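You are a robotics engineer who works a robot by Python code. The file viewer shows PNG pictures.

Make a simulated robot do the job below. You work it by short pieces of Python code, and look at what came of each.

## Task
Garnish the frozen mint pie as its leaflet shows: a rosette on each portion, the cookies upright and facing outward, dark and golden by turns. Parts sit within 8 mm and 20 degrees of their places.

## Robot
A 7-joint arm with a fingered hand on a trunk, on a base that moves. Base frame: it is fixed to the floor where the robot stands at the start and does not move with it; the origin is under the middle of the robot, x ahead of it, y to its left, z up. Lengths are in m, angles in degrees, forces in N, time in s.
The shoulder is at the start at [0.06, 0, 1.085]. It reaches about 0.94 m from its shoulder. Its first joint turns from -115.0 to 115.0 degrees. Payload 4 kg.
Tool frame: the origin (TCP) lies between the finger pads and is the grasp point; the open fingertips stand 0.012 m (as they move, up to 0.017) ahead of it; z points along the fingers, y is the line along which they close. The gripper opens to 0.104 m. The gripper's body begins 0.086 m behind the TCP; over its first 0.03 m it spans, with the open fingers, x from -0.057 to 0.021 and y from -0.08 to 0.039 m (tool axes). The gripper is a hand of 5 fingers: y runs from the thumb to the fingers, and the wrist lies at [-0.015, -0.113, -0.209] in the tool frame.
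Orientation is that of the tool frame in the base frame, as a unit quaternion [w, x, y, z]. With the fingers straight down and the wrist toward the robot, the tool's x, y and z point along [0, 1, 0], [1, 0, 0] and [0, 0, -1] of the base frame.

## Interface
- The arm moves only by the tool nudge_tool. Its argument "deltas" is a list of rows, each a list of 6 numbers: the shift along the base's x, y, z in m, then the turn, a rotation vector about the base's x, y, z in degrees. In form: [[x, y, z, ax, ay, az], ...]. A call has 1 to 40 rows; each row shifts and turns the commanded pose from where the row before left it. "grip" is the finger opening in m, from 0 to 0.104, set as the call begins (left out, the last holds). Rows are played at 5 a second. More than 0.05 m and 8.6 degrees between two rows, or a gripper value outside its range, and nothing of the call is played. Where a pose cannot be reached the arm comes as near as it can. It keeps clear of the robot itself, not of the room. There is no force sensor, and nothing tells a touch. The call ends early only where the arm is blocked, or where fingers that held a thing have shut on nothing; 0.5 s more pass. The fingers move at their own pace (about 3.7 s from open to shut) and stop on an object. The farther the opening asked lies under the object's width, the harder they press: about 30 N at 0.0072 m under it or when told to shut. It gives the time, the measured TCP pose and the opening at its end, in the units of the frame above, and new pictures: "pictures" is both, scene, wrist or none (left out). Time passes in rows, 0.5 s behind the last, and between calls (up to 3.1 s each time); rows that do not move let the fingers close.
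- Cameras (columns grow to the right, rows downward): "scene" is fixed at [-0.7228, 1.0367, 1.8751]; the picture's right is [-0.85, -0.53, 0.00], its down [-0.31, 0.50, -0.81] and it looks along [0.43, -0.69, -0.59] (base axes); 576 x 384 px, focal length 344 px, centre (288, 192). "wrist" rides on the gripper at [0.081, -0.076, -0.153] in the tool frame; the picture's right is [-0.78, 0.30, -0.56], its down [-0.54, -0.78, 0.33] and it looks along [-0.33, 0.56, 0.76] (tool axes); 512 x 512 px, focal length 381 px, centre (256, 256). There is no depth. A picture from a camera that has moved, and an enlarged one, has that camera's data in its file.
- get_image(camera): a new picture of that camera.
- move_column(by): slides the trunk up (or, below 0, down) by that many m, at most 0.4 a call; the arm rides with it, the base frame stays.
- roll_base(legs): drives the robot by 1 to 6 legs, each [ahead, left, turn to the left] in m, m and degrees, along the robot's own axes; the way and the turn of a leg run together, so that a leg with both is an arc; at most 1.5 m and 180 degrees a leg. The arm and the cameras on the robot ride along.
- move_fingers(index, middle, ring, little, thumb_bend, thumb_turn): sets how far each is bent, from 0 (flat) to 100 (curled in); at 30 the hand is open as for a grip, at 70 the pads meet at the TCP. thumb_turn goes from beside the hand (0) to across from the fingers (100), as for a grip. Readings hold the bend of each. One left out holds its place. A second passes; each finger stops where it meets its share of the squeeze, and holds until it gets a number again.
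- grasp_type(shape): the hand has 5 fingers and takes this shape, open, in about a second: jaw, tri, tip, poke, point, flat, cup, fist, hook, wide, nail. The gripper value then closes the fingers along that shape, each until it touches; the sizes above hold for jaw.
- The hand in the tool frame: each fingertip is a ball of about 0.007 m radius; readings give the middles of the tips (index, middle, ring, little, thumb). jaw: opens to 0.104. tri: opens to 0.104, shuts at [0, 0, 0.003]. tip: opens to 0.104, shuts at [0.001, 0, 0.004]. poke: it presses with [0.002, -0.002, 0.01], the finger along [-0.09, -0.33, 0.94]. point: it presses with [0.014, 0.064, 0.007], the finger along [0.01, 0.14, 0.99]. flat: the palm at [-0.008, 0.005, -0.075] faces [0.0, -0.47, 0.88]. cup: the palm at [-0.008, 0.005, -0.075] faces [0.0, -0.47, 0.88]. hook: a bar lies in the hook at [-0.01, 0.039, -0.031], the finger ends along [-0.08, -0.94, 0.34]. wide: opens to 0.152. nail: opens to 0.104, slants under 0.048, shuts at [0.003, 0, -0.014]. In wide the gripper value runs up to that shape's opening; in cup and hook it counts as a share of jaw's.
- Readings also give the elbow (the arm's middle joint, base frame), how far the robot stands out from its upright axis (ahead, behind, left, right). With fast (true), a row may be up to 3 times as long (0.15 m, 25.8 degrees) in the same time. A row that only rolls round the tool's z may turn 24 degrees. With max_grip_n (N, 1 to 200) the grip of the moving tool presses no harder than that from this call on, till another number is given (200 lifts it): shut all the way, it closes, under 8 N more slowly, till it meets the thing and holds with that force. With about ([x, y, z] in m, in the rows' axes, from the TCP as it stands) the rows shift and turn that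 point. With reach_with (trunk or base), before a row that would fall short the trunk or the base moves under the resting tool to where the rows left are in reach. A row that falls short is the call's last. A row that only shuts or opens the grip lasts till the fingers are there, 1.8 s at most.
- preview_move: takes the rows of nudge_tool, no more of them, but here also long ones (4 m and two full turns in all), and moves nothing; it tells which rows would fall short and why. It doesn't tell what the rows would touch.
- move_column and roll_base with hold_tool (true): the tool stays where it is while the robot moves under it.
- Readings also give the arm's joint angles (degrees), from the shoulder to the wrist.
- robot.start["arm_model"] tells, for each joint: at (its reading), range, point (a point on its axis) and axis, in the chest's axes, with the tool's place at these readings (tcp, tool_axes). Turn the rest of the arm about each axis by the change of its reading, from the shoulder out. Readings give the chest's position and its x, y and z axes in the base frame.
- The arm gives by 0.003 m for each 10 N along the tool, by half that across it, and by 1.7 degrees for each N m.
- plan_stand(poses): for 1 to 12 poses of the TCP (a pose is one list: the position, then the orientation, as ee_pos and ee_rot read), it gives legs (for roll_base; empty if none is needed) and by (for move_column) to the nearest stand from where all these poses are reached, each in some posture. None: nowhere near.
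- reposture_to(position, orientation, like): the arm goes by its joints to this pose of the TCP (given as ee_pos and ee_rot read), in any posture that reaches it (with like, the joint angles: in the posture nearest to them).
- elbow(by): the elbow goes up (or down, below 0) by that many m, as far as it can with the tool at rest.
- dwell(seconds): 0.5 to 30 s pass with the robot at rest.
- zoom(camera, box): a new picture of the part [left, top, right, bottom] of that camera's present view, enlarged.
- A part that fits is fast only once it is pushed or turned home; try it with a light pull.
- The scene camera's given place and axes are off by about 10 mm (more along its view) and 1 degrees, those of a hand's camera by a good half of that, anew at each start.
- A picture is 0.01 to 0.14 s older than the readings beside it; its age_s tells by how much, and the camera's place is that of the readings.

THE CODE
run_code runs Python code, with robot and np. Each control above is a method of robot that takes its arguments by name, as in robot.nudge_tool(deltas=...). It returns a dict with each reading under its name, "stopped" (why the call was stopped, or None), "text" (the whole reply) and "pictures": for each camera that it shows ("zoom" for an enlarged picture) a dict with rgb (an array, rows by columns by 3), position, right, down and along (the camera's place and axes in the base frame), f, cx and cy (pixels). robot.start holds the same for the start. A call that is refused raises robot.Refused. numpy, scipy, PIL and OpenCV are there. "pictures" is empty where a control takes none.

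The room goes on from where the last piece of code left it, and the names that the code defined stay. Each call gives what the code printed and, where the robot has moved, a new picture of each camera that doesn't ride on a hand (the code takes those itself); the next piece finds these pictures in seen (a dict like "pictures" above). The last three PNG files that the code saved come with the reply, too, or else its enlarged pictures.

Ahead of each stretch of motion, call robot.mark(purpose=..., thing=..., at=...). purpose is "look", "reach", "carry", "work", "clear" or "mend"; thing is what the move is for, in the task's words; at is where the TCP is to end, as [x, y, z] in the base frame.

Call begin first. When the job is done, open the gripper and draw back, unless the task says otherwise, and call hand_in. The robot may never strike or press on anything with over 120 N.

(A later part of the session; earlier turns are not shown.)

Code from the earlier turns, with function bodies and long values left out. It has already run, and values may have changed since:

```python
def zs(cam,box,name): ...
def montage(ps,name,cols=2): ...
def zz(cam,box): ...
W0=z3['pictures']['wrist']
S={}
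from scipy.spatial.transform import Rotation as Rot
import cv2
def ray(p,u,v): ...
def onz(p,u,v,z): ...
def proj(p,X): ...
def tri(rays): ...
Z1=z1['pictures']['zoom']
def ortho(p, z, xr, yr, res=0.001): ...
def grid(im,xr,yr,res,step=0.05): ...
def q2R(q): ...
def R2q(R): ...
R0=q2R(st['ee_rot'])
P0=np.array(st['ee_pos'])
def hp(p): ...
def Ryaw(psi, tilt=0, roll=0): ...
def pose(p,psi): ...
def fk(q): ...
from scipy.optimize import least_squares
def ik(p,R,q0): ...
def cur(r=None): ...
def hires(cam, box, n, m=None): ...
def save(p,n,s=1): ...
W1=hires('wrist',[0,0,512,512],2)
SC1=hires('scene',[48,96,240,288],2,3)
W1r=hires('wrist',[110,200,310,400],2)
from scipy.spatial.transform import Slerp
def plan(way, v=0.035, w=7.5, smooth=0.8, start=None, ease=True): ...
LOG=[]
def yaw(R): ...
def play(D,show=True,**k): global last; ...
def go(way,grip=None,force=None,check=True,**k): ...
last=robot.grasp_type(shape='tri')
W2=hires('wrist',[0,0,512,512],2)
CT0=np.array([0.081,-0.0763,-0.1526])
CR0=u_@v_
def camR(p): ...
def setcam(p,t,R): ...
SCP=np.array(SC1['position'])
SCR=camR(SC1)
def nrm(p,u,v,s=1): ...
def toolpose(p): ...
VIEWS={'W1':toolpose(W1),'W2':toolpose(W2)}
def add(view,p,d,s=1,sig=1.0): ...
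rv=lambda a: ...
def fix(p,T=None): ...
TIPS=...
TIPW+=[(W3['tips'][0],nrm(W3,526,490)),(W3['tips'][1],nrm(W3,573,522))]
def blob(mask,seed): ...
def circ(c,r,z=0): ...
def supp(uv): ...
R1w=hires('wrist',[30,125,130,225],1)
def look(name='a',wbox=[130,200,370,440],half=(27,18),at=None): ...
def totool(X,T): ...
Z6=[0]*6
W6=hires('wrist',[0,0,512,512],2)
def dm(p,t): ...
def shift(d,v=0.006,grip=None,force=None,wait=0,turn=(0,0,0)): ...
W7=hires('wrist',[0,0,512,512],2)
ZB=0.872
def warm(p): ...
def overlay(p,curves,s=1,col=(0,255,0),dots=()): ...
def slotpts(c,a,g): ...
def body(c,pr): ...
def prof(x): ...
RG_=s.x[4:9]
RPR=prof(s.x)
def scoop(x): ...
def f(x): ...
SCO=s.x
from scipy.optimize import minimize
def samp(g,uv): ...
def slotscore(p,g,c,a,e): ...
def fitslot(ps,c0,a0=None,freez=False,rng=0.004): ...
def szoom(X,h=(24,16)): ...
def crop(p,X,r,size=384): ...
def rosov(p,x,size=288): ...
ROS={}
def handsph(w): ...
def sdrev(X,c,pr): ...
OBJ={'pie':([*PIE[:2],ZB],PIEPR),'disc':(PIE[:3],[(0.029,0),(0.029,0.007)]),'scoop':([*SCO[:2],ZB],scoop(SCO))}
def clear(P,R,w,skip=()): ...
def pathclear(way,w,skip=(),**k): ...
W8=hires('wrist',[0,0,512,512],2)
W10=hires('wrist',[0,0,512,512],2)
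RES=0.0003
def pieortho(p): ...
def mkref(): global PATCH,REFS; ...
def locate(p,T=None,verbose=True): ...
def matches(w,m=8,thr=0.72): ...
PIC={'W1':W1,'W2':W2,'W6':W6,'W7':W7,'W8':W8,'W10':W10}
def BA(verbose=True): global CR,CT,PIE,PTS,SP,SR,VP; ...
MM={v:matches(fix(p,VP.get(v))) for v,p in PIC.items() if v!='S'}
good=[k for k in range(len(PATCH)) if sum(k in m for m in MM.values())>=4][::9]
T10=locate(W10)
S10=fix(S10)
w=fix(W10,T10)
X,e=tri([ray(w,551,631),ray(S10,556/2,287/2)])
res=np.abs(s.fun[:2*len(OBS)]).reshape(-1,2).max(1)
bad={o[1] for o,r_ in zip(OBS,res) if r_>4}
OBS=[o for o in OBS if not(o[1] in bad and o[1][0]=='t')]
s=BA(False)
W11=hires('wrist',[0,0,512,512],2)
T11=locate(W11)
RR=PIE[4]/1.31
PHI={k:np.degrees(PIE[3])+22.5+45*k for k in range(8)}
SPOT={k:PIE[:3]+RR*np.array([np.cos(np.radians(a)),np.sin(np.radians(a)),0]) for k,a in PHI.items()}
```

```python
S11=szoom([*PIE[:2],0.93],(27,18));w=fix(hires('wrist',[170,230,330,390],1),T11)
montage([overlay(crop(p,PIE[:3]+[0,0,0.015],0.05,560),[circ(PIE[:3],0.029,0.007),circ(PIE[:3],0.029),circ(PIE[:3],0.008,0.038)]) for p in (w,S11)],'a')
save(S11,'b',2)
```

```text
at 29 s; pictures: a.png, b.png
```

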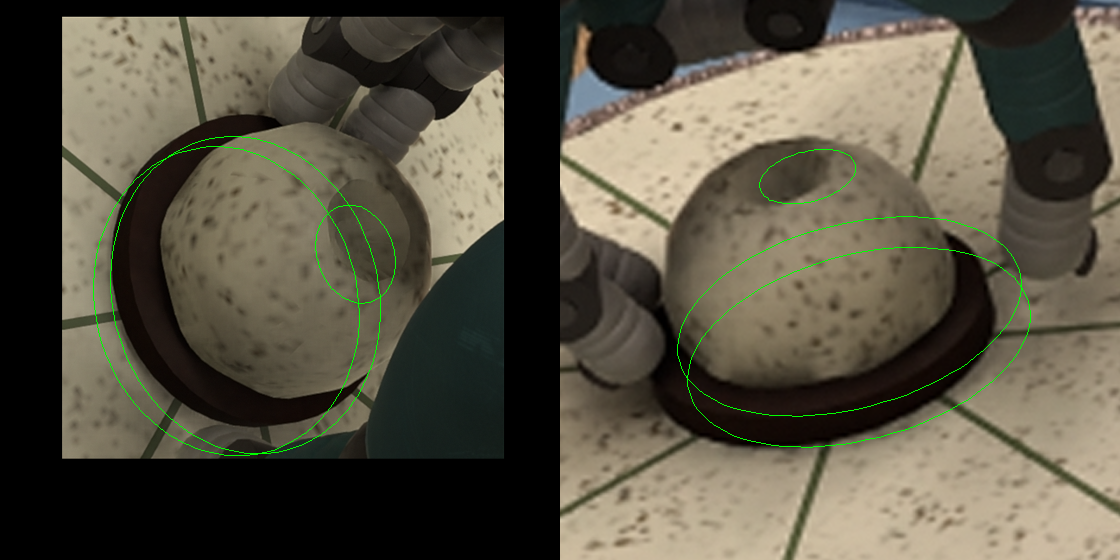

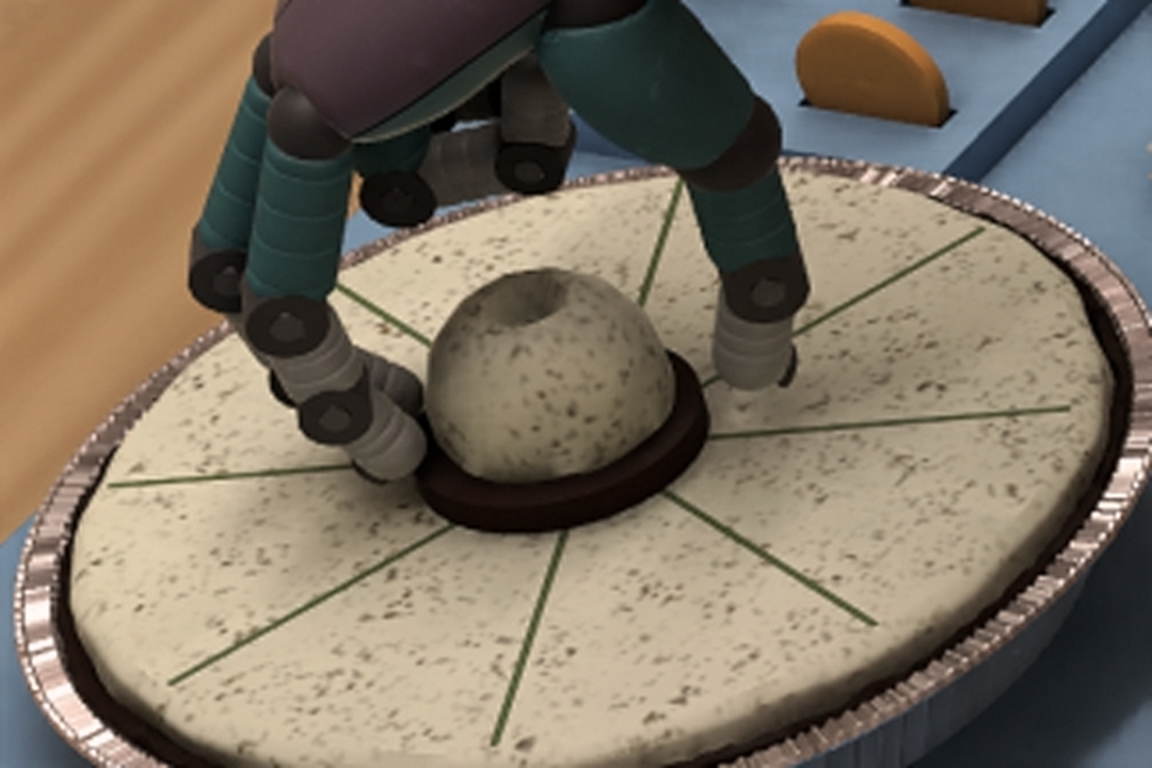

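```python
def hullpts(p,B,n=72):
    U=proj(p,B);h=cv2.convexHull(U.astype(np.float32),returnPoints=False)[:,0];U=U[h];U=np.vstack([U,U[0]])
    s=np.r_[0,np.cumsum(np.linalg.norm(np.diff(U,axis=0),axis=1))];c=U.mean(0)
    t=np.linspace(0,s[-1],n,endpoint=False);A=np.c_[np.interp(t,s,U[:,0]),np.interp(t,s,U[:,1])]
    d=np.roll(A,-1,0)-np.roll(A,1,0);N=np.c_[d[:,1],-d[:,0]];N/=np.linalg.norm(N,axis=1)[:,None];N*=np.sign(((A-c)*N).sum(1))[:,None];return A,N
def fitbody(ps,c0,pr,sign=1):
    x=np.array(c0,float)
    for mm in (1.5,0.5):
        G=[]
        for p in ps:
            e=max(0.8,mm*0.001*p['f']/((x-p['position'])@p['along']));G.append((p,cv2.GaussianBlur(np.log(p['rgb'][...,1].astype(np.float32)+10),(0,0),e*0.7),e))
        def sc(c):
            t=0
            for p,g,e in G:
                A,N=hullpts(p,body(c,pr),200);t+=np.clip(sign*(samp(g,A+N*e)-samp(g,A-N*e)),0,2).mean()
            return t
        s=minimize(lambda d:-sc(x+np.r_[d,0]*0.001),[0,0],method='Nelder-Mead',options=dict(initial_simplex=[[0,0],[mm,0],[0,mm]],xatol=0.02));x=x+np.r_[s.x,0]*0.001
    return x
DPR=[(0.029,0),(0.029,0.007)]
for ps in ([w],[S11],[w,S11]): dc=fitbody(ps,PIE[:3]+[0.003,0.004,0],DPR);print(dc-PIE[:3],np.linalg.norm(dc-PIE[:3]),totool(dc,T11))
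X,e=tri([ray(fix(W11,T11),563,614),ray(S11,522/2,297/2)]);print('dimple',X-PIE[:3],e)
```

```text
[0.0044 0.0039 0.    ] 0.00592273767402594 [0.0003 0.0045 0.0193]
[0.0054 0.0035 0.    ] 0.00638639305575083 [-0.0007  0.0048  0.0193]
[0.0046 0.0038 0.    ] 0.006021211354890465 [0.0001 0.0046 0.0193]
dimple [0.0029 0.0034 0.04  ] [0.0004, 0.0004]
at 29 s; pictures: none, as the robot has not moved
```

```python
P,R=T11
d=-0.0045*R[:,1]*[1,1,0]+[-0.0046,-0.0038,0]
robot.mark(purpose='mend',thing='dark chocolate disc with the scoop',at=list(P+d+[0,0,-0.0072]))
play([Z6,Z6,Z6,[0,0,-0.004,0,0,0],[*(d*0.1)[:2],-0.0032,0,0,0]]+[[*(d*k),0,0,0] for k in (0.3,0.25,0.2,0.15)],grip=0.074)
W12=hires('wrist',[0,0,512,512],2);T12=locate(W12)
S12=szoom([*PIE[:2],0.93],(27,18));w=fix(W12,T12)
dc=fitbody([w,S12],PIE[:3],DPR);print(dc-PIE[:3])
montage([overlay(crop(p,PIE[:3]+[0,0,0.015],0.055,560),[circ(PIE[:3],0.029,0.007),circ(PIE[:3],0.029),circ(PIE[:3],0.008,0.039)]) for p in (w,S12)],'a')
```

```text
t 31.7 P [0.4792 0.3482 0.9245] yaw 50.1 z-axis [ 0.0005 -0.0044 -1.    ] w 0.0728 stop None q [52.1, 37.4, 50.0, 111.3, -4.6, 15.6, -44.2]
   tips [[0.0092, 0.0444, 0.004], [-0.0083, 0.0447, 0.0044], [-0.0254, -0.007, -0.0544], [-0.0362, -0.0077, -0.0616], [0.0005, -0.0451, 0.003]] [42.0, 41.0, 95.0, 96.0, 42.0, 99.0]
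locate n 246 dP [ 0.0006 -0.0002  0.0005] dR [ 0.02  0.04 -0.02] res 0.09
[0.0021 0.0001 0.    ]
at 32 s; pictures: scene, a.png
```

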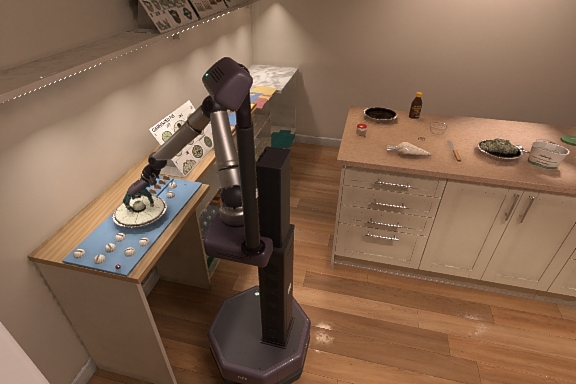

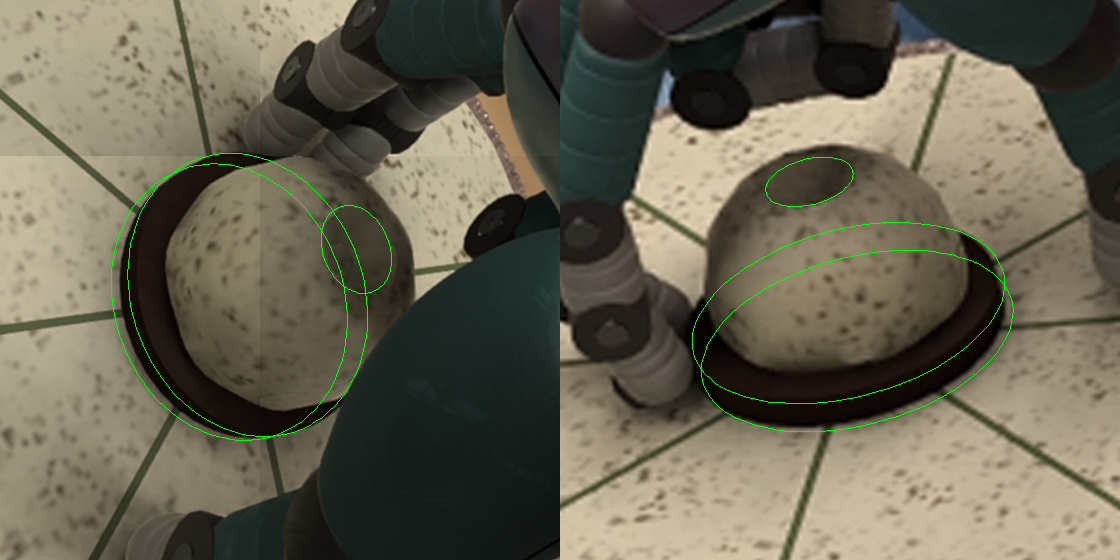

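```python
OBJ['disc']=(dc,DPR)
# refine rosettes from wrist views
for k,ps in {1:[fix(R1w,VP['W3'])],2:[fix(W8,VP['W8'])],3:[fix(W10,VP['W10'])],4:[fix(W10,VP['W10'])],5:[fix(W8,VP['W8'])],6:[fix(W8,VP['W8'])],7:[fix(W1r,VP['W1'])],8:[fix(W1r,VP['W1'])]}.items():
    x,q=fitslot(ps+[fix(SC1)],ROS[k][:3],ROS[k][3],freez=True,rng=0.002);print(k,x[:3],(np.degrees(x[3])+90)%180,q);x[2]=ZB;ROS[k]=x;OBJ['R%d'%k]=(x[:3],RPR)
def clr1(P,R,w,c,pr):
    H=handsph(w);X=np.array(P)+H[:,:3]@R.T;return float((sdrev(X,c,pr)-H[:,3]).min())
YA=np.arange(-45,121,5)
CP={k:{n:np.array([clr1(ROS[k][:3]+[0,0,0.012],Ryaw(a),0.052,*OBJ[n]) for a in YA]) for n in OBJ if n!='R%d'%k} for k in ROS}
DA=np.arange(0,361,5)
CL={n:np.array([clr1(SPOT[0]+[0,0,0.012],Ryaw(PHI[0]+d),0.047,*o) for d in DA]) for n,o in {'s':OBJ['scoop'],'d':(PIE[:3],DPR),1:(SPOT[1],RPR),-1:(SPOT[7],RPR)}.items()}
SH=np.array([0.03,0.22])
def az(X): return np.degrees(np.arctan2(X[1]-SH[1],X[0]-SH[0]))
def pen(c): return np.clip(0.009-c,0,1)**2*2e5
def ypen(a,X): return np.clip(np.abs(a-az(X)-5)-35,0,999)**2/120
def evalp(order,spots,ret=False):
    py=np.array([50.]);pc=np.array([0.]);pp=PIE[:3];back=[]
    for i,(k,j) in enumerate(zip(order,spots)):
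        c=np.min([v for n,v in CP[k].items() if n[0]!='R' or int(n[1]) in order[i+1:]],0)
        n=np.degrees(ROS[k][3])+90;pl=(PHI[j]+YA-n+65)%180-65
        cl=np.min([CL['s'],CL['d']]+[CL[s] for s in (1,-1) if (j+s)%8 in spots[:i]],0);cl=np.interp((pl-PHI[j])%360,DA,cl)
        own=pen(c)+pen(cl)+ypen(YA,ROS[k])+ypen(pl,SPOT[j])+np.hypot(np.abs(pl-YA)/7.5,np.linalg.norm(ROS[k][:3]-SPOT[j])/0.03)
        M=pc[:,None]+np.hypot(np.abs(py[:,None]-YA)/7.5,np.linalg.norm(ROS[k][:3]-pp)/0.03)
        back.append((M.argmin(0),pl,c,cl));pc=M.min(0)+own;py=pl;pp=SPOT[j]
    if not ret: return pc.min()
    a=pc.argmin();out=[]
    for i in range(7,-1,-1):
        b,pl,c,cl=back[i];out.append((order[i],spots[i],int(YA[a]),round(float(pl[a])),round(float(c[a]),4),round(float(cl[a]),4)));a=b[a]
    return out[::-1]
import random,time
best=(1e9,);t0=time.time();random.seed(1)
while time.time()-t0<25:
    o=random.sample(range(1,9),8);sp=random.sample(range(8),8);e=evalp(o,sp)
    for it in range(2500):
        o2,s2=o[:],sp[:];i,j=random.sample(range(8),2);m=random.random()
        if m<0.66:o2[i],o2[j]=o2[j],o2[i]
        if m>0.33:s2[i],s2[j]=s2[j],s2[i]
        e2=evalp(o2,s2)
        if e2<e+5*(1-it/2500)**2*random.expovariate(1):o,sp,e=o2,s2,e2
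        if e<best[0]:best=(e,o,sp)
print(best);PLAN=evalp(best[1],best[2],True)
for p in PLAN:print(p)
```

```text
1 [0.4936 0.6469 0.8724] 122.19681701060799 0.4264163374900818
2 [0.3986 0.6226 0.8724] 39.53369922558264 0.37826499342918396
3 [0.4182 0.5617 0.8724] 76.4687391688571 0.39620187878608704
4 [0.438  0.5007 0.8723] 113.39312614456956 0.4287734925746918
5 [0.3326 0.5337 0.8726] 144.86497547162372 0.43437856435775757
6 [0.3311 0.4652 0.8728] 116.53022793506041 0.44865384697914124
7 [0.4949 0.1773 0.8723] 127.8158215552674 0.452842652797699
8 [0.5475 0.1147 0.8731] 41.55452146321653 0.36633798480033875
(np.float64(125.55413393252822), [3, 1, 8, 5, 6, 2, 4, 7], [0, 7, 4, 3, 2, 1, 5, 6])
(3, 0, 50, -8, 0.0165, 0.0085)
(1, 7, 0, 31, 0.0311, 0.0086)
(8, 4, 10, -14, 0.0413, 0.0074)
(5, 3, 10, 18, 0.0354, 0.011)
(6, 2, 10, 2, 0.0263, 0.0081)
(2, 1, 15, 39, 0.0678, 0.0074)
(4, 5, 40, -10, 0.0119, 0.0081)
(7, 6, -20, -40, 0.0392, 0.0062)
at 32 s; pictures: none, as the robot has not moved
```

```python
def cmdsum():
    P=np.zeros(3);R=np.eye(3);out=[]
    for D,k,r in LOG:
        for d in D: P=P+d[:3];R=rv(np.radians(d[3:]))@R
        out.append((P,R))
    return out
for (P,R),(D,k,r) in zip(cmdsum(),LOG):
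    print(r['time'],len(D),np.array(r['ee_pos'])-P,np.degrees(Rot.from_matrix(R.T@q2R(r['ee_rot'])@Ryaw(17.3).T).as_rotvec()).round(2),r['chest position'])
```

```text
6.0 8 [0.4504 0.1881 1.1735] [-0.12  0.23  0.05] [-0.0302, 0.2027, 1.0852]
8.0 7 [0.4496 0.1897 1.1723] [-0.2   0.15  0.1 ] [-0.0297, 0.2031, 1.0852]
9.4 5 [0.4498 0.1896 1.1747] [-0.28  0.07  0.15] [-0.028, 0.2025, 1.0856]
11.2 6 [0.4509 0.1893 1.1737] [-0.28  0.07  0.15] [-0.0281, 0.2024, 1.0856]
14.1 11 [0.4486 0.1873 1.1735] [-0.25  0.48  0.19] [-0.0305, 0.2006, 1.0847]
15.4 4 [0.4488 0.1879 1.1739] [0.13 0.04 0.19] [-0.0304, 0.2006, 1.0847]
16.8 1 [0.4489 0.1879 1.174 ] [0.13 0.04 0.19] [-0.0305, 0.2006, 1.0847]
19.8 11 [0.4476 0.1889 1.1764] [-0.22  0.26  0.13] [-0.0304, 0.2005, 1.0847]
21.2 5 [0.4496 0.189  1.175 ] [-0.07  0.2   0.02] [-0.0303, 0.2006, 1.0847]
23.1 4 [0.4495 0.189  1.1749] [-0.07  0.2   0.02] [-0.0303, 0.2006, 1.0847]
26.4 10 [0.4473 0.1881 1.1754] [-0.21  0.39  0.14] [-0.0304, 0.2002, 1.0847]
27.5 4 [0.4484 0.1892 1.1757] [-0.39  0.25  0.14] [-0.0294, 0.2014, 1.0861]
29.0 1 [0.4485 0.1887 1.1755] [-0.21  0.39  0.14] [-0.029, 0.2016, 1.086]
31.7 9 [0.4476 0.1886 1.1741] [-0.3   0.32  0.14] [-0.0291, 0.2015, 1.086]
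at 32 s; pictures: none, as the robot has not moved
```

```python
OFF=np.array([0.4488,0.1888,1.1745]);ZB=0.8724
for k in ROS: ROS[k][2]=ZB
def cmd():
    P,R=cmdsum()[-1];return P+OFF,R@rv(np.radians([-0.2,0.25,0.13]))@Ryaw(17.3)
_plan=plan
def plan(way,**k): return _plan(way,start=cmd(),**k)
TL=-2
def safego(way,w,skip=(),minc=0.0,grip=None,force=None,first=2,**k):
    D=plan(way,**k);P,R=cmd();out=[]
    for i,d in enumerate(D):
        for _ in range(2):
            P=P+d[:3]/2;R=rv(np.radians(d[3:]/2))@R
            if i>=first: out.append((*clear(P,R,w,skip),i))
    pv=robot.preview_move(deltas=D.tolist());print('rows',len(D),'min clear',min(out),pv['text'].split('\n')[0])
    assert min(out)[0]>minc and 'every row is in reach' in pv['text'],pv['text']
    kw={}
    if grip is not None: kw['grip']=grip
    if force is not None: kw['max_grip_n']=force
    r=play(D,**kw);assert r['stopped'] is None;return r
def look2():
    w=hires('wrist',[0,0,512,512],2);z=hires('wrist',[175,245,315,385],1);s=szoom(cur()[0]+[0,0,0.005],(27,18));return w,z,s
def rospick(i,pre=(0,0,0),grip=0.054):
    k,j,a,pl=PLAN[i][:4];P,R=cmd();G=ROS[k][:3]+[0,0,0.0122];Rg=Ryaw(a,TL)
    robot.mark(purpose='reach',thing='rosette',at=list(G))
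    u=(G-P)*[1,1,0];u/=np.linalg.norm(u)
    way=[(P+pre+[0,0,0.012],R,0.012),(P+pre+[0,0,0.042],R,0.022),(np.r_[(P+0.03*u)[:2],0.982],R),(np.r_[(G-0.02*u)[:2],0.952],Rg),(G+[0,0,0.035],Rg,0.025),(G+[0,0,0.008],Rg,0.015),(G,Rg,0.007)]
    safego(way,grip,grip=grip)
    return roscheck(k)
def roscheck(k):
    w,z,s=look2();T=toolpose(w);z=fix(z,T)
    x,q=fitslot([z],ROS[k][:3],ROS[k][3],freez=True,rng=0.002);print('in tool',totool(x[:3],T),'n',(np.degrees(x[3])+90)%180,q,'T',T[0])
    montage([overlay(z,[slotpts(x[:3],x[3],RG_)]),s],'a');return totool(x[:3],T)
rospick(0,pre=np.array([0.0075,0.007,0]),grip=0.058)
```

```text
rows 15 min clear (0.0074, 'R3', 14) every row is in reach
t 35.0 P [0.417  0.5632 0.8848] yaw 50.1 z-axis [ 0.0247  0.0272 -0.9993] w 0.0571 stop None q [-4.7, 35.6, 17.9, 109.8, -4.9, -2.1, -12.0]
   tips [[0.0088, 0.036, 0.0039], [-0.0084, 0.0362, 0.0038], [-0.0254, -0.007, -0.0544], [-0.0356, -0.0076, -0.0609], [0.0001, -0.0374, 0.0027]] [48.0, 48.0, 95.0, 96.0, 48.0, 100.0]
in tool [-0.0008  0.0003  0.0141] n 76.66129835041568 0.3637033700942993 T [0.4176 0.5625 0.885 ]
at 35 s; pictures: scene, a.png
```

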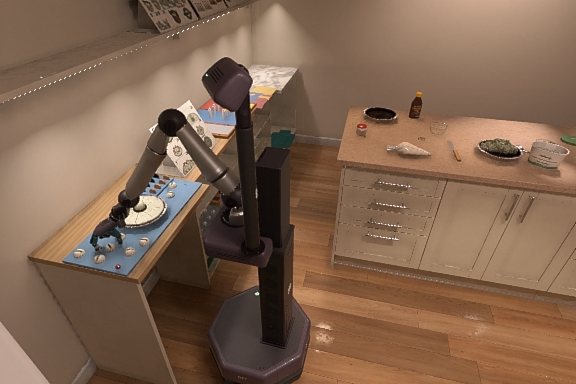

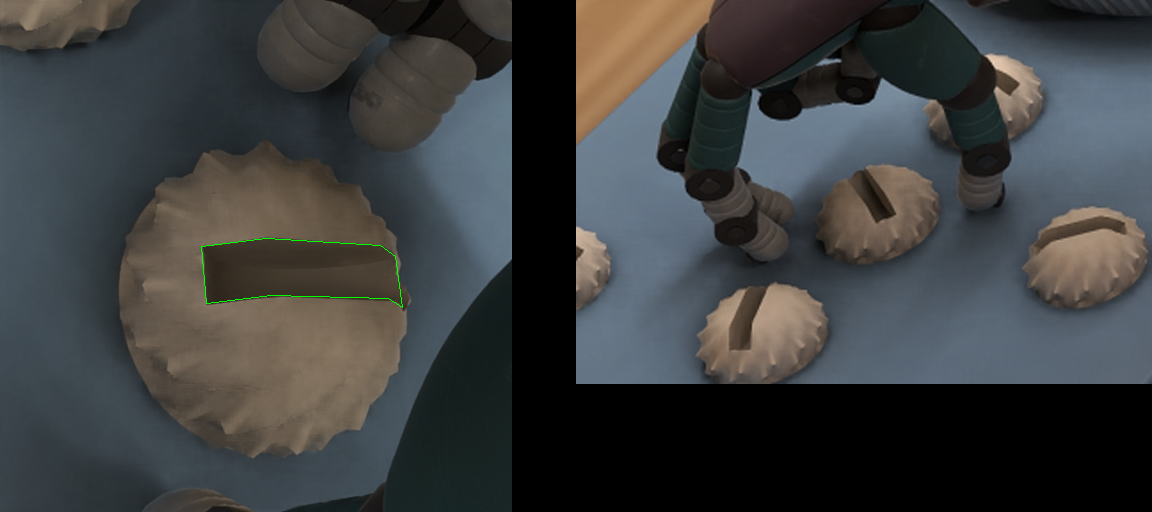

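```python
play([Z6],grip=0.0,max_grip_n=6)
def roscheck(k,c=None,a=None,loc=False):
    w,z,s=look2();T=locate(w) if loc else toolpose(w);z=fix(z,T)
    c=ROS[k][:3] if c is None else c;a=ROS[k][3] if a is None else a
    x1,q1=fitslot([z],c,a,freez=True,rng=0.004)
    x,q=fitslot([z,s],x1[:3],x1[3],freez=True,rng=0.0);print('in tool',totool(x1[:3],T),'stereo',totool(x[:3],T),'n %.1f'%((np.degrees(x1[3])+90)%180),round(q1,2),round(q,2),'T',T[0])
    montage([overlay(p,[slotpts(x[:3],x[3],RG_),circ(x[:3],0.0206)]) for p in (z,s)],'a');x[3]=x1[3];return x,T
x,T=roscheck(3)
```

```text
t 37.2 P [0.417  0.563  0.8848] yaw 50.1 z-axis [ 0.0234  0.0234 -0.9995] w 0.0324 stop None q [-4.8, 35.7, 17.8, 109.6, -4.9, -1.9, -12.0]
   tips [[0.0094, 0.02, 0.0042], [-0.0089, 0.0195, 0.0044], [-0.0245, -0.0073, -0.0617], [-0.0359, -0.0069, -0.0675], [0.0001, -0.0311, 0.0026]] [60.0, 61.0, 99.0, 100.0, 55.0, 100.0]
in tool [ 0.0002 -0.0049  0.0139] stereo [ 0.0022 -0.0066  0.0108] n 73.3 0.39 0.35 T [0.4184 0.5624 0.885 ]
at 37 s; pictures: scene, a.png
```

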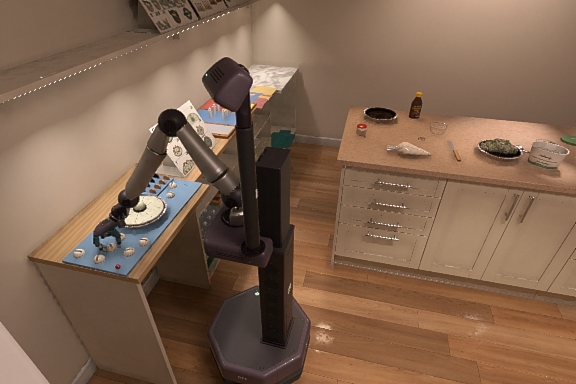

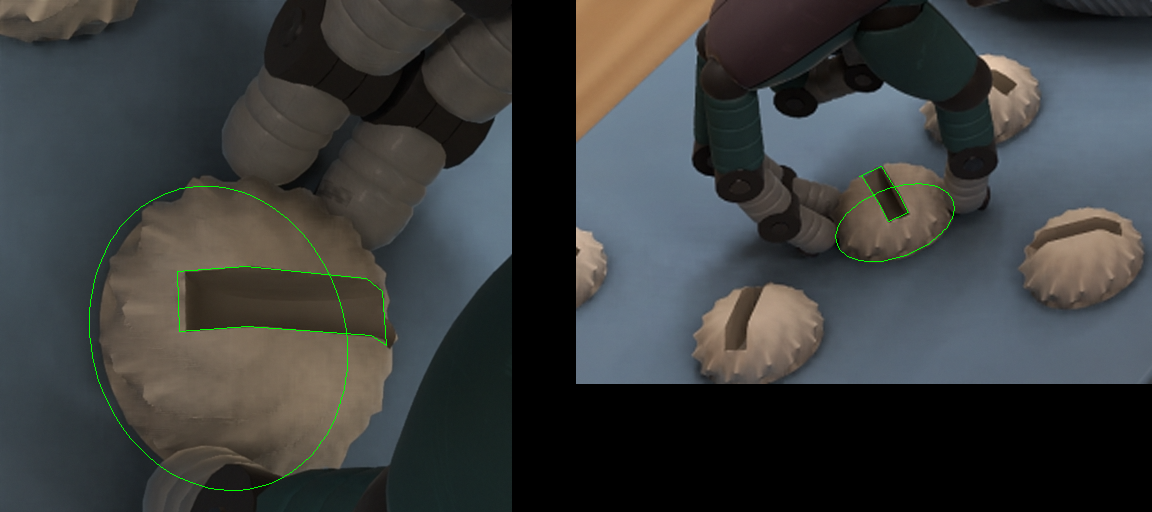

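```python
HELD={}
def roscarry(i,x,T,h=0.012):
    k,j=PLAN[i][:2];P,R=cmd();loc=totool(x[:3],T);loc[2]=0.0125
    dy=(PHI[j]-(np.degrees(x[3])+90)+yaw(T[1])-PLAN[i][3]+90)%180-90+PLAN[i][3]
    Rg=Ryaw(dy,TL);G=SPOT[j]-Rg@loc;OBJ.pop('R%d'%k,None)
    robot.mark(purpose='carry',thing='rosette',at=list(G))
    u=(G-P)*[1,1,0];L=np.linalg.norm(u);u/=L
    # height needed on the way
    seg=np.linspace(P,G,30);near=np.linalg.norm(seg[:,:2]-PIE[:2],axis=1).min();zt=0.975 if near<0.055 else 0.96
    way=[(P+[0,0,0.016],R,0.009),(P+[0,0,0.05],R,0.02),(np.r_[(P+0.025*u)[:2],zt-0.008],R),(np.r_[(G-0.012*u)[:2],zt],Rg),(G+[0,0,0.028],Rg,0.015),(G+[0,0,h],Rg,0.01)]
    safego(way,0.036,v=0.03)
    return roshover(i,loc)
def roshover(i,loc):
    k,j=PLAN[i][:2];P,R=cur()
    x,T=roscheck(k,P+R@loc,np.radians(PHI[j]+90),True);print('to spot',SPOT[j]-x[:3],'turn',(PHI[j]-np.degrees(x[3]))%180-90,'TCP over pie',T[0][2]-PIE[2]);return x,T
x[:3]=T[0]+T[1]@[0.001,-0.005,0.0125]
x,T=roscarry(0,x,T)
```

```text
rows 16 min clear (0.0122, 'pie', 15) every row is in reach
t 41.9 P [0.5601 0.3771 0.9367] yaw -5.1 z-axis [ 0.0339 -0.0015 -0.9994] w 0.0328 stop None q [-27.6, 35.6, -32.2, 101.8, 2.4, 11.6, 26.7]
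   tips [[0.0094, 0.02, 0.0042], [-0.0089, 0.0195, 0.0044], [-0.0242, -0.0045, -0.067], [-0.0373, -0.006, -0.0699], [0.0001, -0.0311, 0.0026]] [60.0, 61.0, 100.0, 100.0, 55.0, 100.0]
locate n 112 dP [-0.0012 -0.0017 -0.0002] dR [-0.02  0.01  0.2 ] res 0.09
in tool [-0.0001 -0.0043  0.0142] stereo [ 0.0015 -0.0058  0.0114] n 18.5 0.38 0.35 T [0.5594 0.375  0.9364]
to spot [ 0.0017  0.0005 -0.0124] turn -0.4229576185854995 TCP over pie 0.02398274507537068
at 42 s; pictures: scene, a.png
```

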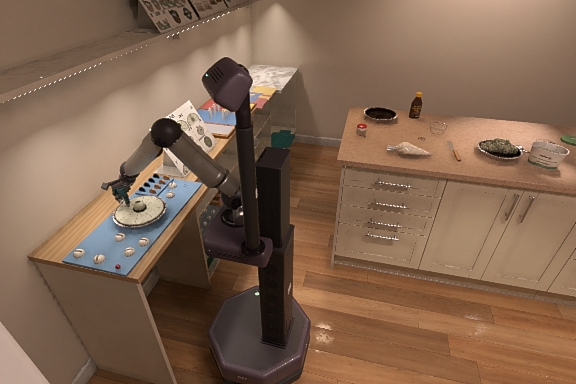

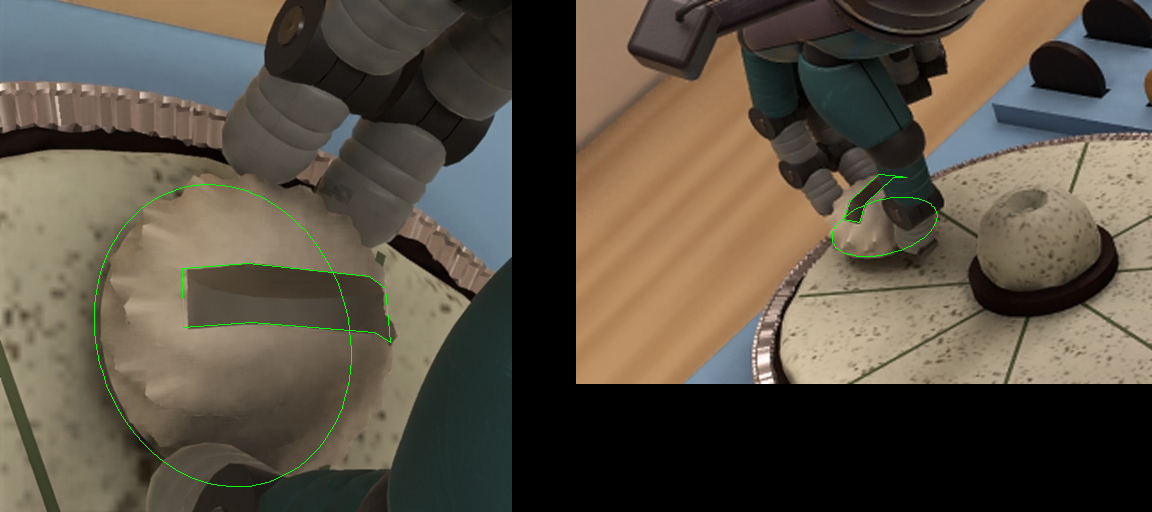

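```python
PLACED={}
def rosplace(i,x,T,grip=0.052,zt=0.0126):
    k,j=PLAN[i][:2];d=SPOT[j]-x[:3];d[2]=PIE[2]+zt-T[0][2];tn=(PHI[j]-np.degrees(x[3]))%180-90
    assert np.linalg.norm(d[:2])<0.006 and abs(tn)<10
    shift(d,turn=(0,0,tn if abs(tn)>1.5 else 0))
    robot.mark(purpose='clear',thing='rosette',at=list(cmd()[0]+[0,0,0.04]))
    play([Z6],grip=grip)
    x,T=roscheck(k,SPOT[j],np.radians(PHI[j]+90),True);print('placed: off',x[:3]-SPOT[j],'turn',(PHI[j]-np.degrees(x[3]))%180-90)
    x[2]=PIE[2];PLACED[j]=x;OBJ['P%d'%j]=(x[:3],RPR);return x,T
x,T=rosplace(0,x,T)
```

```text
t 42.8 P [0.5612 0.3772 0.9259] yaw -5.1 z-axis [ 0.0339 -0.0015 -0.9994] w 0.0327 stop None q [-26.9, 37.0, -31.5, 101.7, 2.8, 10.3, 26.8]
   tips [[0.0094, 0.02, 0.0042], [-0.0078, 0.0186, 0.0041], [-0.0242, -0.0045, -0.067], [-0.0373, -0.006, -0.0699], [-0.0015, -0.0313, 0.0033]] [60.0, 61.0, 100.0, 100.0, 55.0, 100.0]
t 44.3 P [0.5628 0.3766 0.9251] yaw -5.1 z-axis [ 0.0325 -0.     -0.9995] w 0.0555 stop None q [-26.9, 37.0, -31.4, 101.7, 2.8, 10.4, 26.8]
   tips [[0.0091, 0.0327, 0.0043], [-0.008, 0.0328, 0.0042], [-0.025, -0.0062, -0.0574], [-0.0361, -0.0093, -0.0623], [-0.0004, -0.0397, 0.0022]] [50.0, 50.0, 97.0, 97.0, 49.0, 99.0]
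locate n 103 dP [-0.0008 -0.0007 -0.0001] dR [-0.04  0.01  0.33] res 0.11
in tool [ 0.0004 -0.0044  0.0125] stereo [ 0.0016 -0.0054  0.0107] n 19.6 0.4 0.38 T [0.5609 0.3757 0.925 ]
placed: off [0.0001 0.0002 0.0018] turn -1.5202108852555227
at 44 s; pictures: scene, a.png
```

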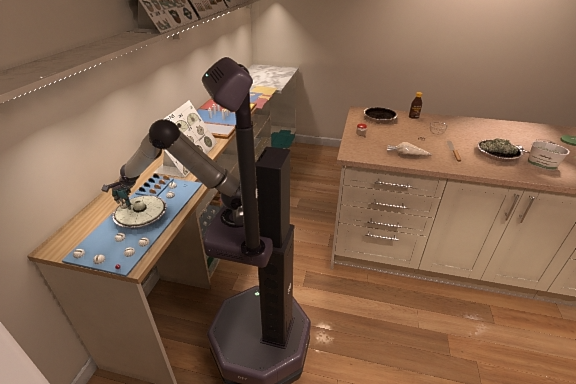

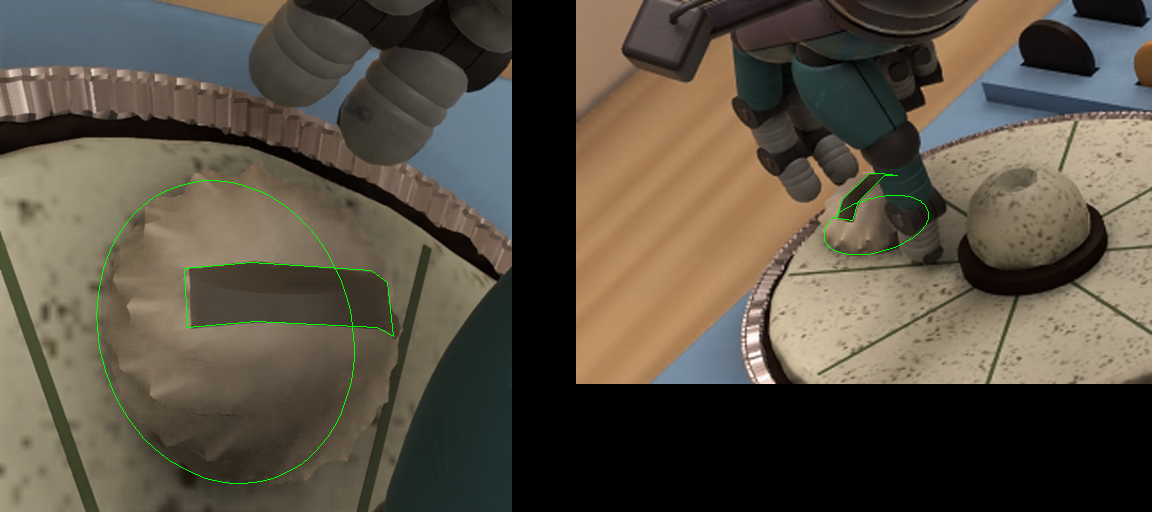

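```python
def rospick(i,pre=np.zeros(3),grip=0.052,zg=0.0128):
    k,j,a,pl=PLAN[i][:4];P,R=cmd();G=ROS[k][:3]+[0,0,zg];Rg=Ryaw(a,TL)
    robot.mark(purpose='reach',thing='rosette',at=list(G))
    u=(G-P)*[1,1,0];u/=np.linalg.norm(u)
    seg=np.linspace(P,G,40);dd=np.linalg.norm(seg[:,:2]-PIE[:2],axis=1);zt=0.98
    ex=seg[np.where(dd<0.115)[0][-1]]
    way=[(P+pre+[0,0,0.012],R,0.012),(P+pre+[0,0,0.04],R,0.022),(np.r_[(P+0.02*u)[:2],zt-0.003],R)]
    fr=np.linalg.norm((ex-P)[:2])/np.linalg.norm((G-P)[:2]);Rm=Slerp([0,1],Rot.from_matrix([R,Rg]))(min(1,fr)).as_matrix()
    if dd.min()<0.065: way.append((np.r_[ex[:2],zt-0.005],Rm))
    way+=[(np.r_[(G-0.015*u)[:2],0.95],Rg),(G+[0,0,0.04],Rg,0.025),(G+[0,0,0.008],Rg,0.016),(G,Rg,0.007)]
    safego(way,grip,grip=grip)
    x,T=roscheck(k);l=totool(x[:3],T)
    assert abs(l[0])<0.004 and abs(l[1])<0.005
    play([Z6],grip=0.0,max_grip_n=6)
    x,T=roscheck(k);assert 0.028<last['width']<0.042;return x,T
x,T=rospick(1)
```

```text
rows 16 min clear (0.0044, 'R1', 15) every row is in reach
t 48.0 P [0.4933 0.6465 0.8846] yaw -0.2 z-axis [ 0.0368 -0.0029 -0.9993] w 0.0524 stop None q [-57.7, 57.1, -41.2, 79.9, 3.3, 26.9, 54.6]
   tips [[0.0091, 0.0327, 0.0043], [-0.008, 0.0328, 0.0042], [-0.0248, -0.0071, -0.0558], [-0.0377, -0.0089, -0.0618], [0.0001, -0.0346, 0.0031]] [50.0, 50.0, 95.0, 96.0, 50.0, 100.0]
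in tool [0.0013 0.0024 0.0142] stereo [0.0022 0.0015 0.0122] n 121.6 0.42 0.27 T [0.4934 0.6465 0.8847]
t 49.9 P [0.494  0.647  0.8856] yaw -0.2 z-axis [ 0.0368 -0.0029 -0.9993] w 0.0323 stop None q [-57.6, 57.1, -41.1, 79.8, 3.3, 26.9, 54.5]
   tips [[0.0086, 0.0219, 0.0041], [-0.0082, 0.0199, 0.0041], [-0.0246, -0.0073, -0.0625], [-0.0353, -0.0074, -0.0671], [0.0004, -0.0295, 0.0031]] [59.0, 60.0, 100.0, 100.0, 55.0, 100.0]
in tool [ 0.0006 -0.002   0.0159] stereo [ 0.0048 -0.0053  0.0086] n 119.9 0.45 0.27 T [0.4942 0.6469 0.8849]
at 50 s; pictures: scene, a.png
```

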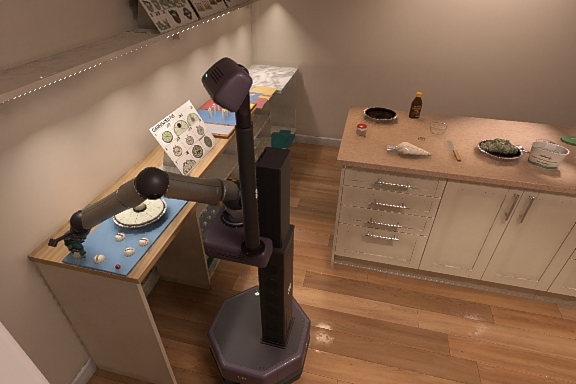

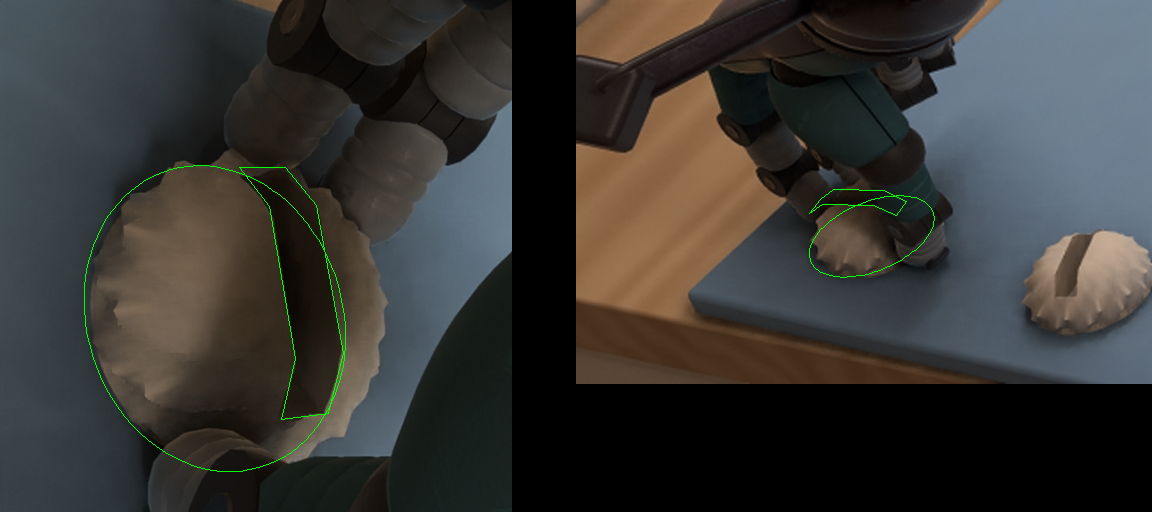

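```python
def roscheck(k,c=None,a=None,loc=False):
    w,z,s=look2();T=locate(w) if loc else toolpose(w);z=fix(z,T)
    c=ROS[k][:3] if c is None else c;a=ROS[k][3] if a is None else a
    x,q=fitslot([z],c,a,freez=True,rng=0.004);l1=totool(x[:3],T)
    d=l1-[0,0,0.018]-CT;l=l1+d*(0.0123-l1[2])/d[2];x[:3]=T[0]+T[1]@l
    print('in tool',l,'mono z %.4f'%l1[2],'n %.1f'%((np.degrees(x[3])+90)%180),round(q,2),'T',T[0])
    montage([overlay(p,[slotpts(x[:3],x[3],RG_),circ(x[:3],0.0206)]) for p in (z,s)],'a');assert q>0.15 and abs(l1[2]-0.0135)<0.007;return x,T
x,T=roscheck(1)
x,T=roscarry(1,x,T)
```

```text
in tool [ 0.0025 -0.0039  0.0123] mono z 0.0156 n 119.9 0.45 T [0.4942 0.6469 0.8849]
rows 18 min clear (0.0121, 'pie', 17) every row is in reach
t 54.6 P [0.5552 0.3196 0.9372] yaw 32.9 z-axis [ 0.0266  0.0197 -0.9995] w 0.0315 stop None q [41.6, 36.3, 35.8, 102.5, -0.2, 12.6, -33.1]
   tips [[0.0086, 0.0219, 0.0041], [-0.0082, 0.0199, 0.0041], [-0.0253, -0.0042, -0.0625], [-0.0369, -0.0055, -0.0691], [-0.0012, -0.0289, 0.0025]] [58.0, 60.0, 100.0, 100.0, 55.0, 100.0]
locate n 153 dP [-0.0001 -0.0001 -0.0009] dR [-0.01  0.    0.24] res 0.08
in tool [ 0.0022 -0.004   0.0123] mono z 0.0162 n 154.6 0.4 T [0.5551 0.3196 0.9361]
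to spot [ 0.0006  0.0017 -0.0112] turn -1.5524453267251488 TCP over pie 0.023645788364807352
at 55 s; pictures: scene, a.png
```

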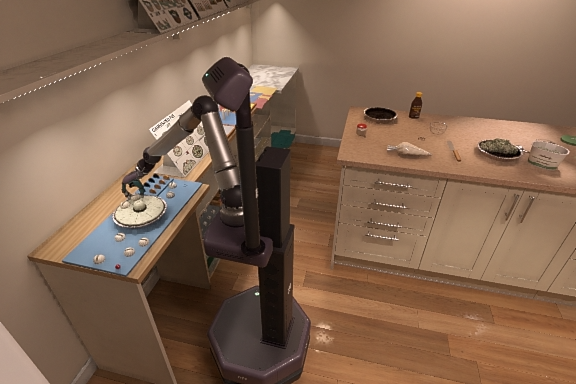

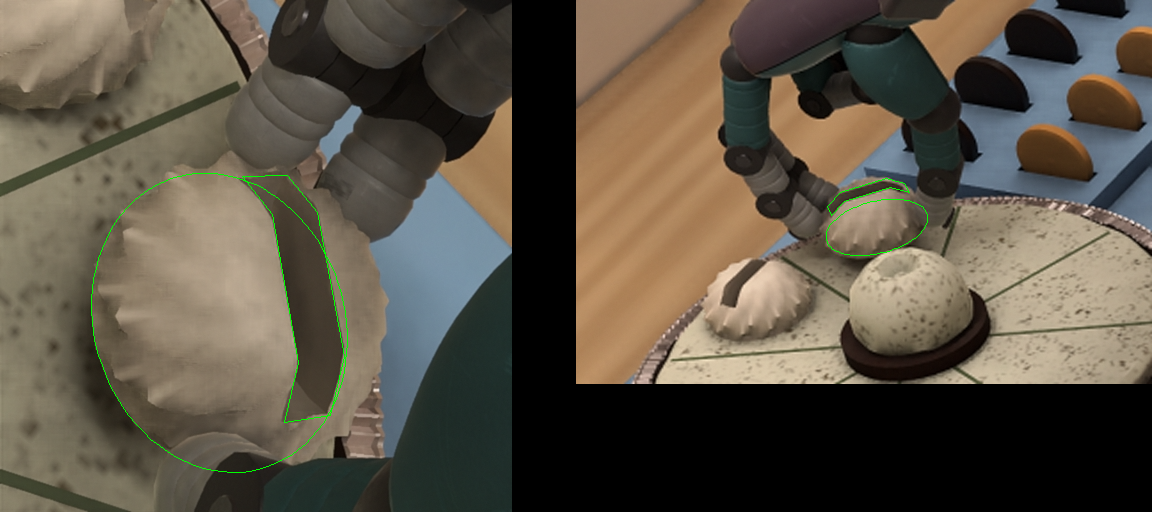

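```python
x,T=rosplace(1,x,T)
w=fix(W1r,VP['W1']);sc=fix(S['s3']);w10=fix(W10,VP['W10']);w2=fix(W2,VP['W2'])
xr=(0.53,0.73);yr=(0.03,0.29)
save(grid(ortho(w,0.8825,xr,yr,0.00025),xr,yr,0.00025,0.02),'b')
print('leaflet BL',onz(sc,425,125,0.862),'base rear',onz(sc,202,91,0.862))
z1f=fix(Z1);W0['P']=P0;W0['R']=R0;w0=fix(W0)
print(tri([ray(sc,425,125),ray(w0,20,218)]),tri([ray(z1f,424,219),ray(w0,305,297)]),tri([ray(z1f,305,36),ray(w0,433,138)]))
print(onz(z1f,135,159,1.15))
```

```text
t 55.4 P [0.5561 0.3218 0.9267] yaw 31.4 z-axis [ 0.0323  0.0208 -0.9993] w 0.0316 stop None q [39.8, 37.0, 33.9, 102.9, -0.1, 10.3, -31.8]
   tips [[0.0086, 0.0219, 0.0041], [-0.0082, 0.0199, 0.0041], [-0.0253, -0.0042, -0.0625], [-0.0369, -0.0055, -0.0691], [-0.0001, -0.0294, 0.0031]] [58.0, 60.0, 100.0, 100.0, 55.0, 100.0]
t 56.9 P [0.5559 0.3214 0.9264] yaw 31.4 z-axis [ 0.0279  0.0211 -0.9994] w 0.0572 stop None q [39.7, 37.0, 33.8, 102.9, -0.1, 10.4, -31.8]
   tips [[0.0099, 0.0325, 0.0041], [-0.0087, 0.0328, 0.0036], [-0.0254, -0.0079, -0.0561], [-0.0376, -0.0083, -0.0623], [-0.0002, -0.0402, 0.0032]] [50.0, 50.0, 96.0, 96.0, 46.0, 100.0]
locate n 130 dP [ 0.0004 -0.     -0.0001] dR [-0.   -0.    0.25] res 0.08
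in tool [ 0.0025 -0.0033  0.0123] mono z 0.0157 n 152.5 0.4 T [0.5566 0.3211 0.9258]
placed: off [0.0014 0.0005 0.001 ] turn 0.5582879740542239
leaflet BL [0.5728 0.011  0.862 ] base rear [0.7518 0.0692 0.862 ]
(array([0.5715, 0.0114, 0.8625]), [0.0005, 0.0005]) (array([ 0.7022, -0.391 ,  0.8567]), [0.0026, 0.0026]) (array([ 0.8462, -0.3457,  1.1209]), [0.0004, 0.0004])
[0.665  0.0893 1.15  ]
at 57 s; pictures: scene, a.png, b.png
```

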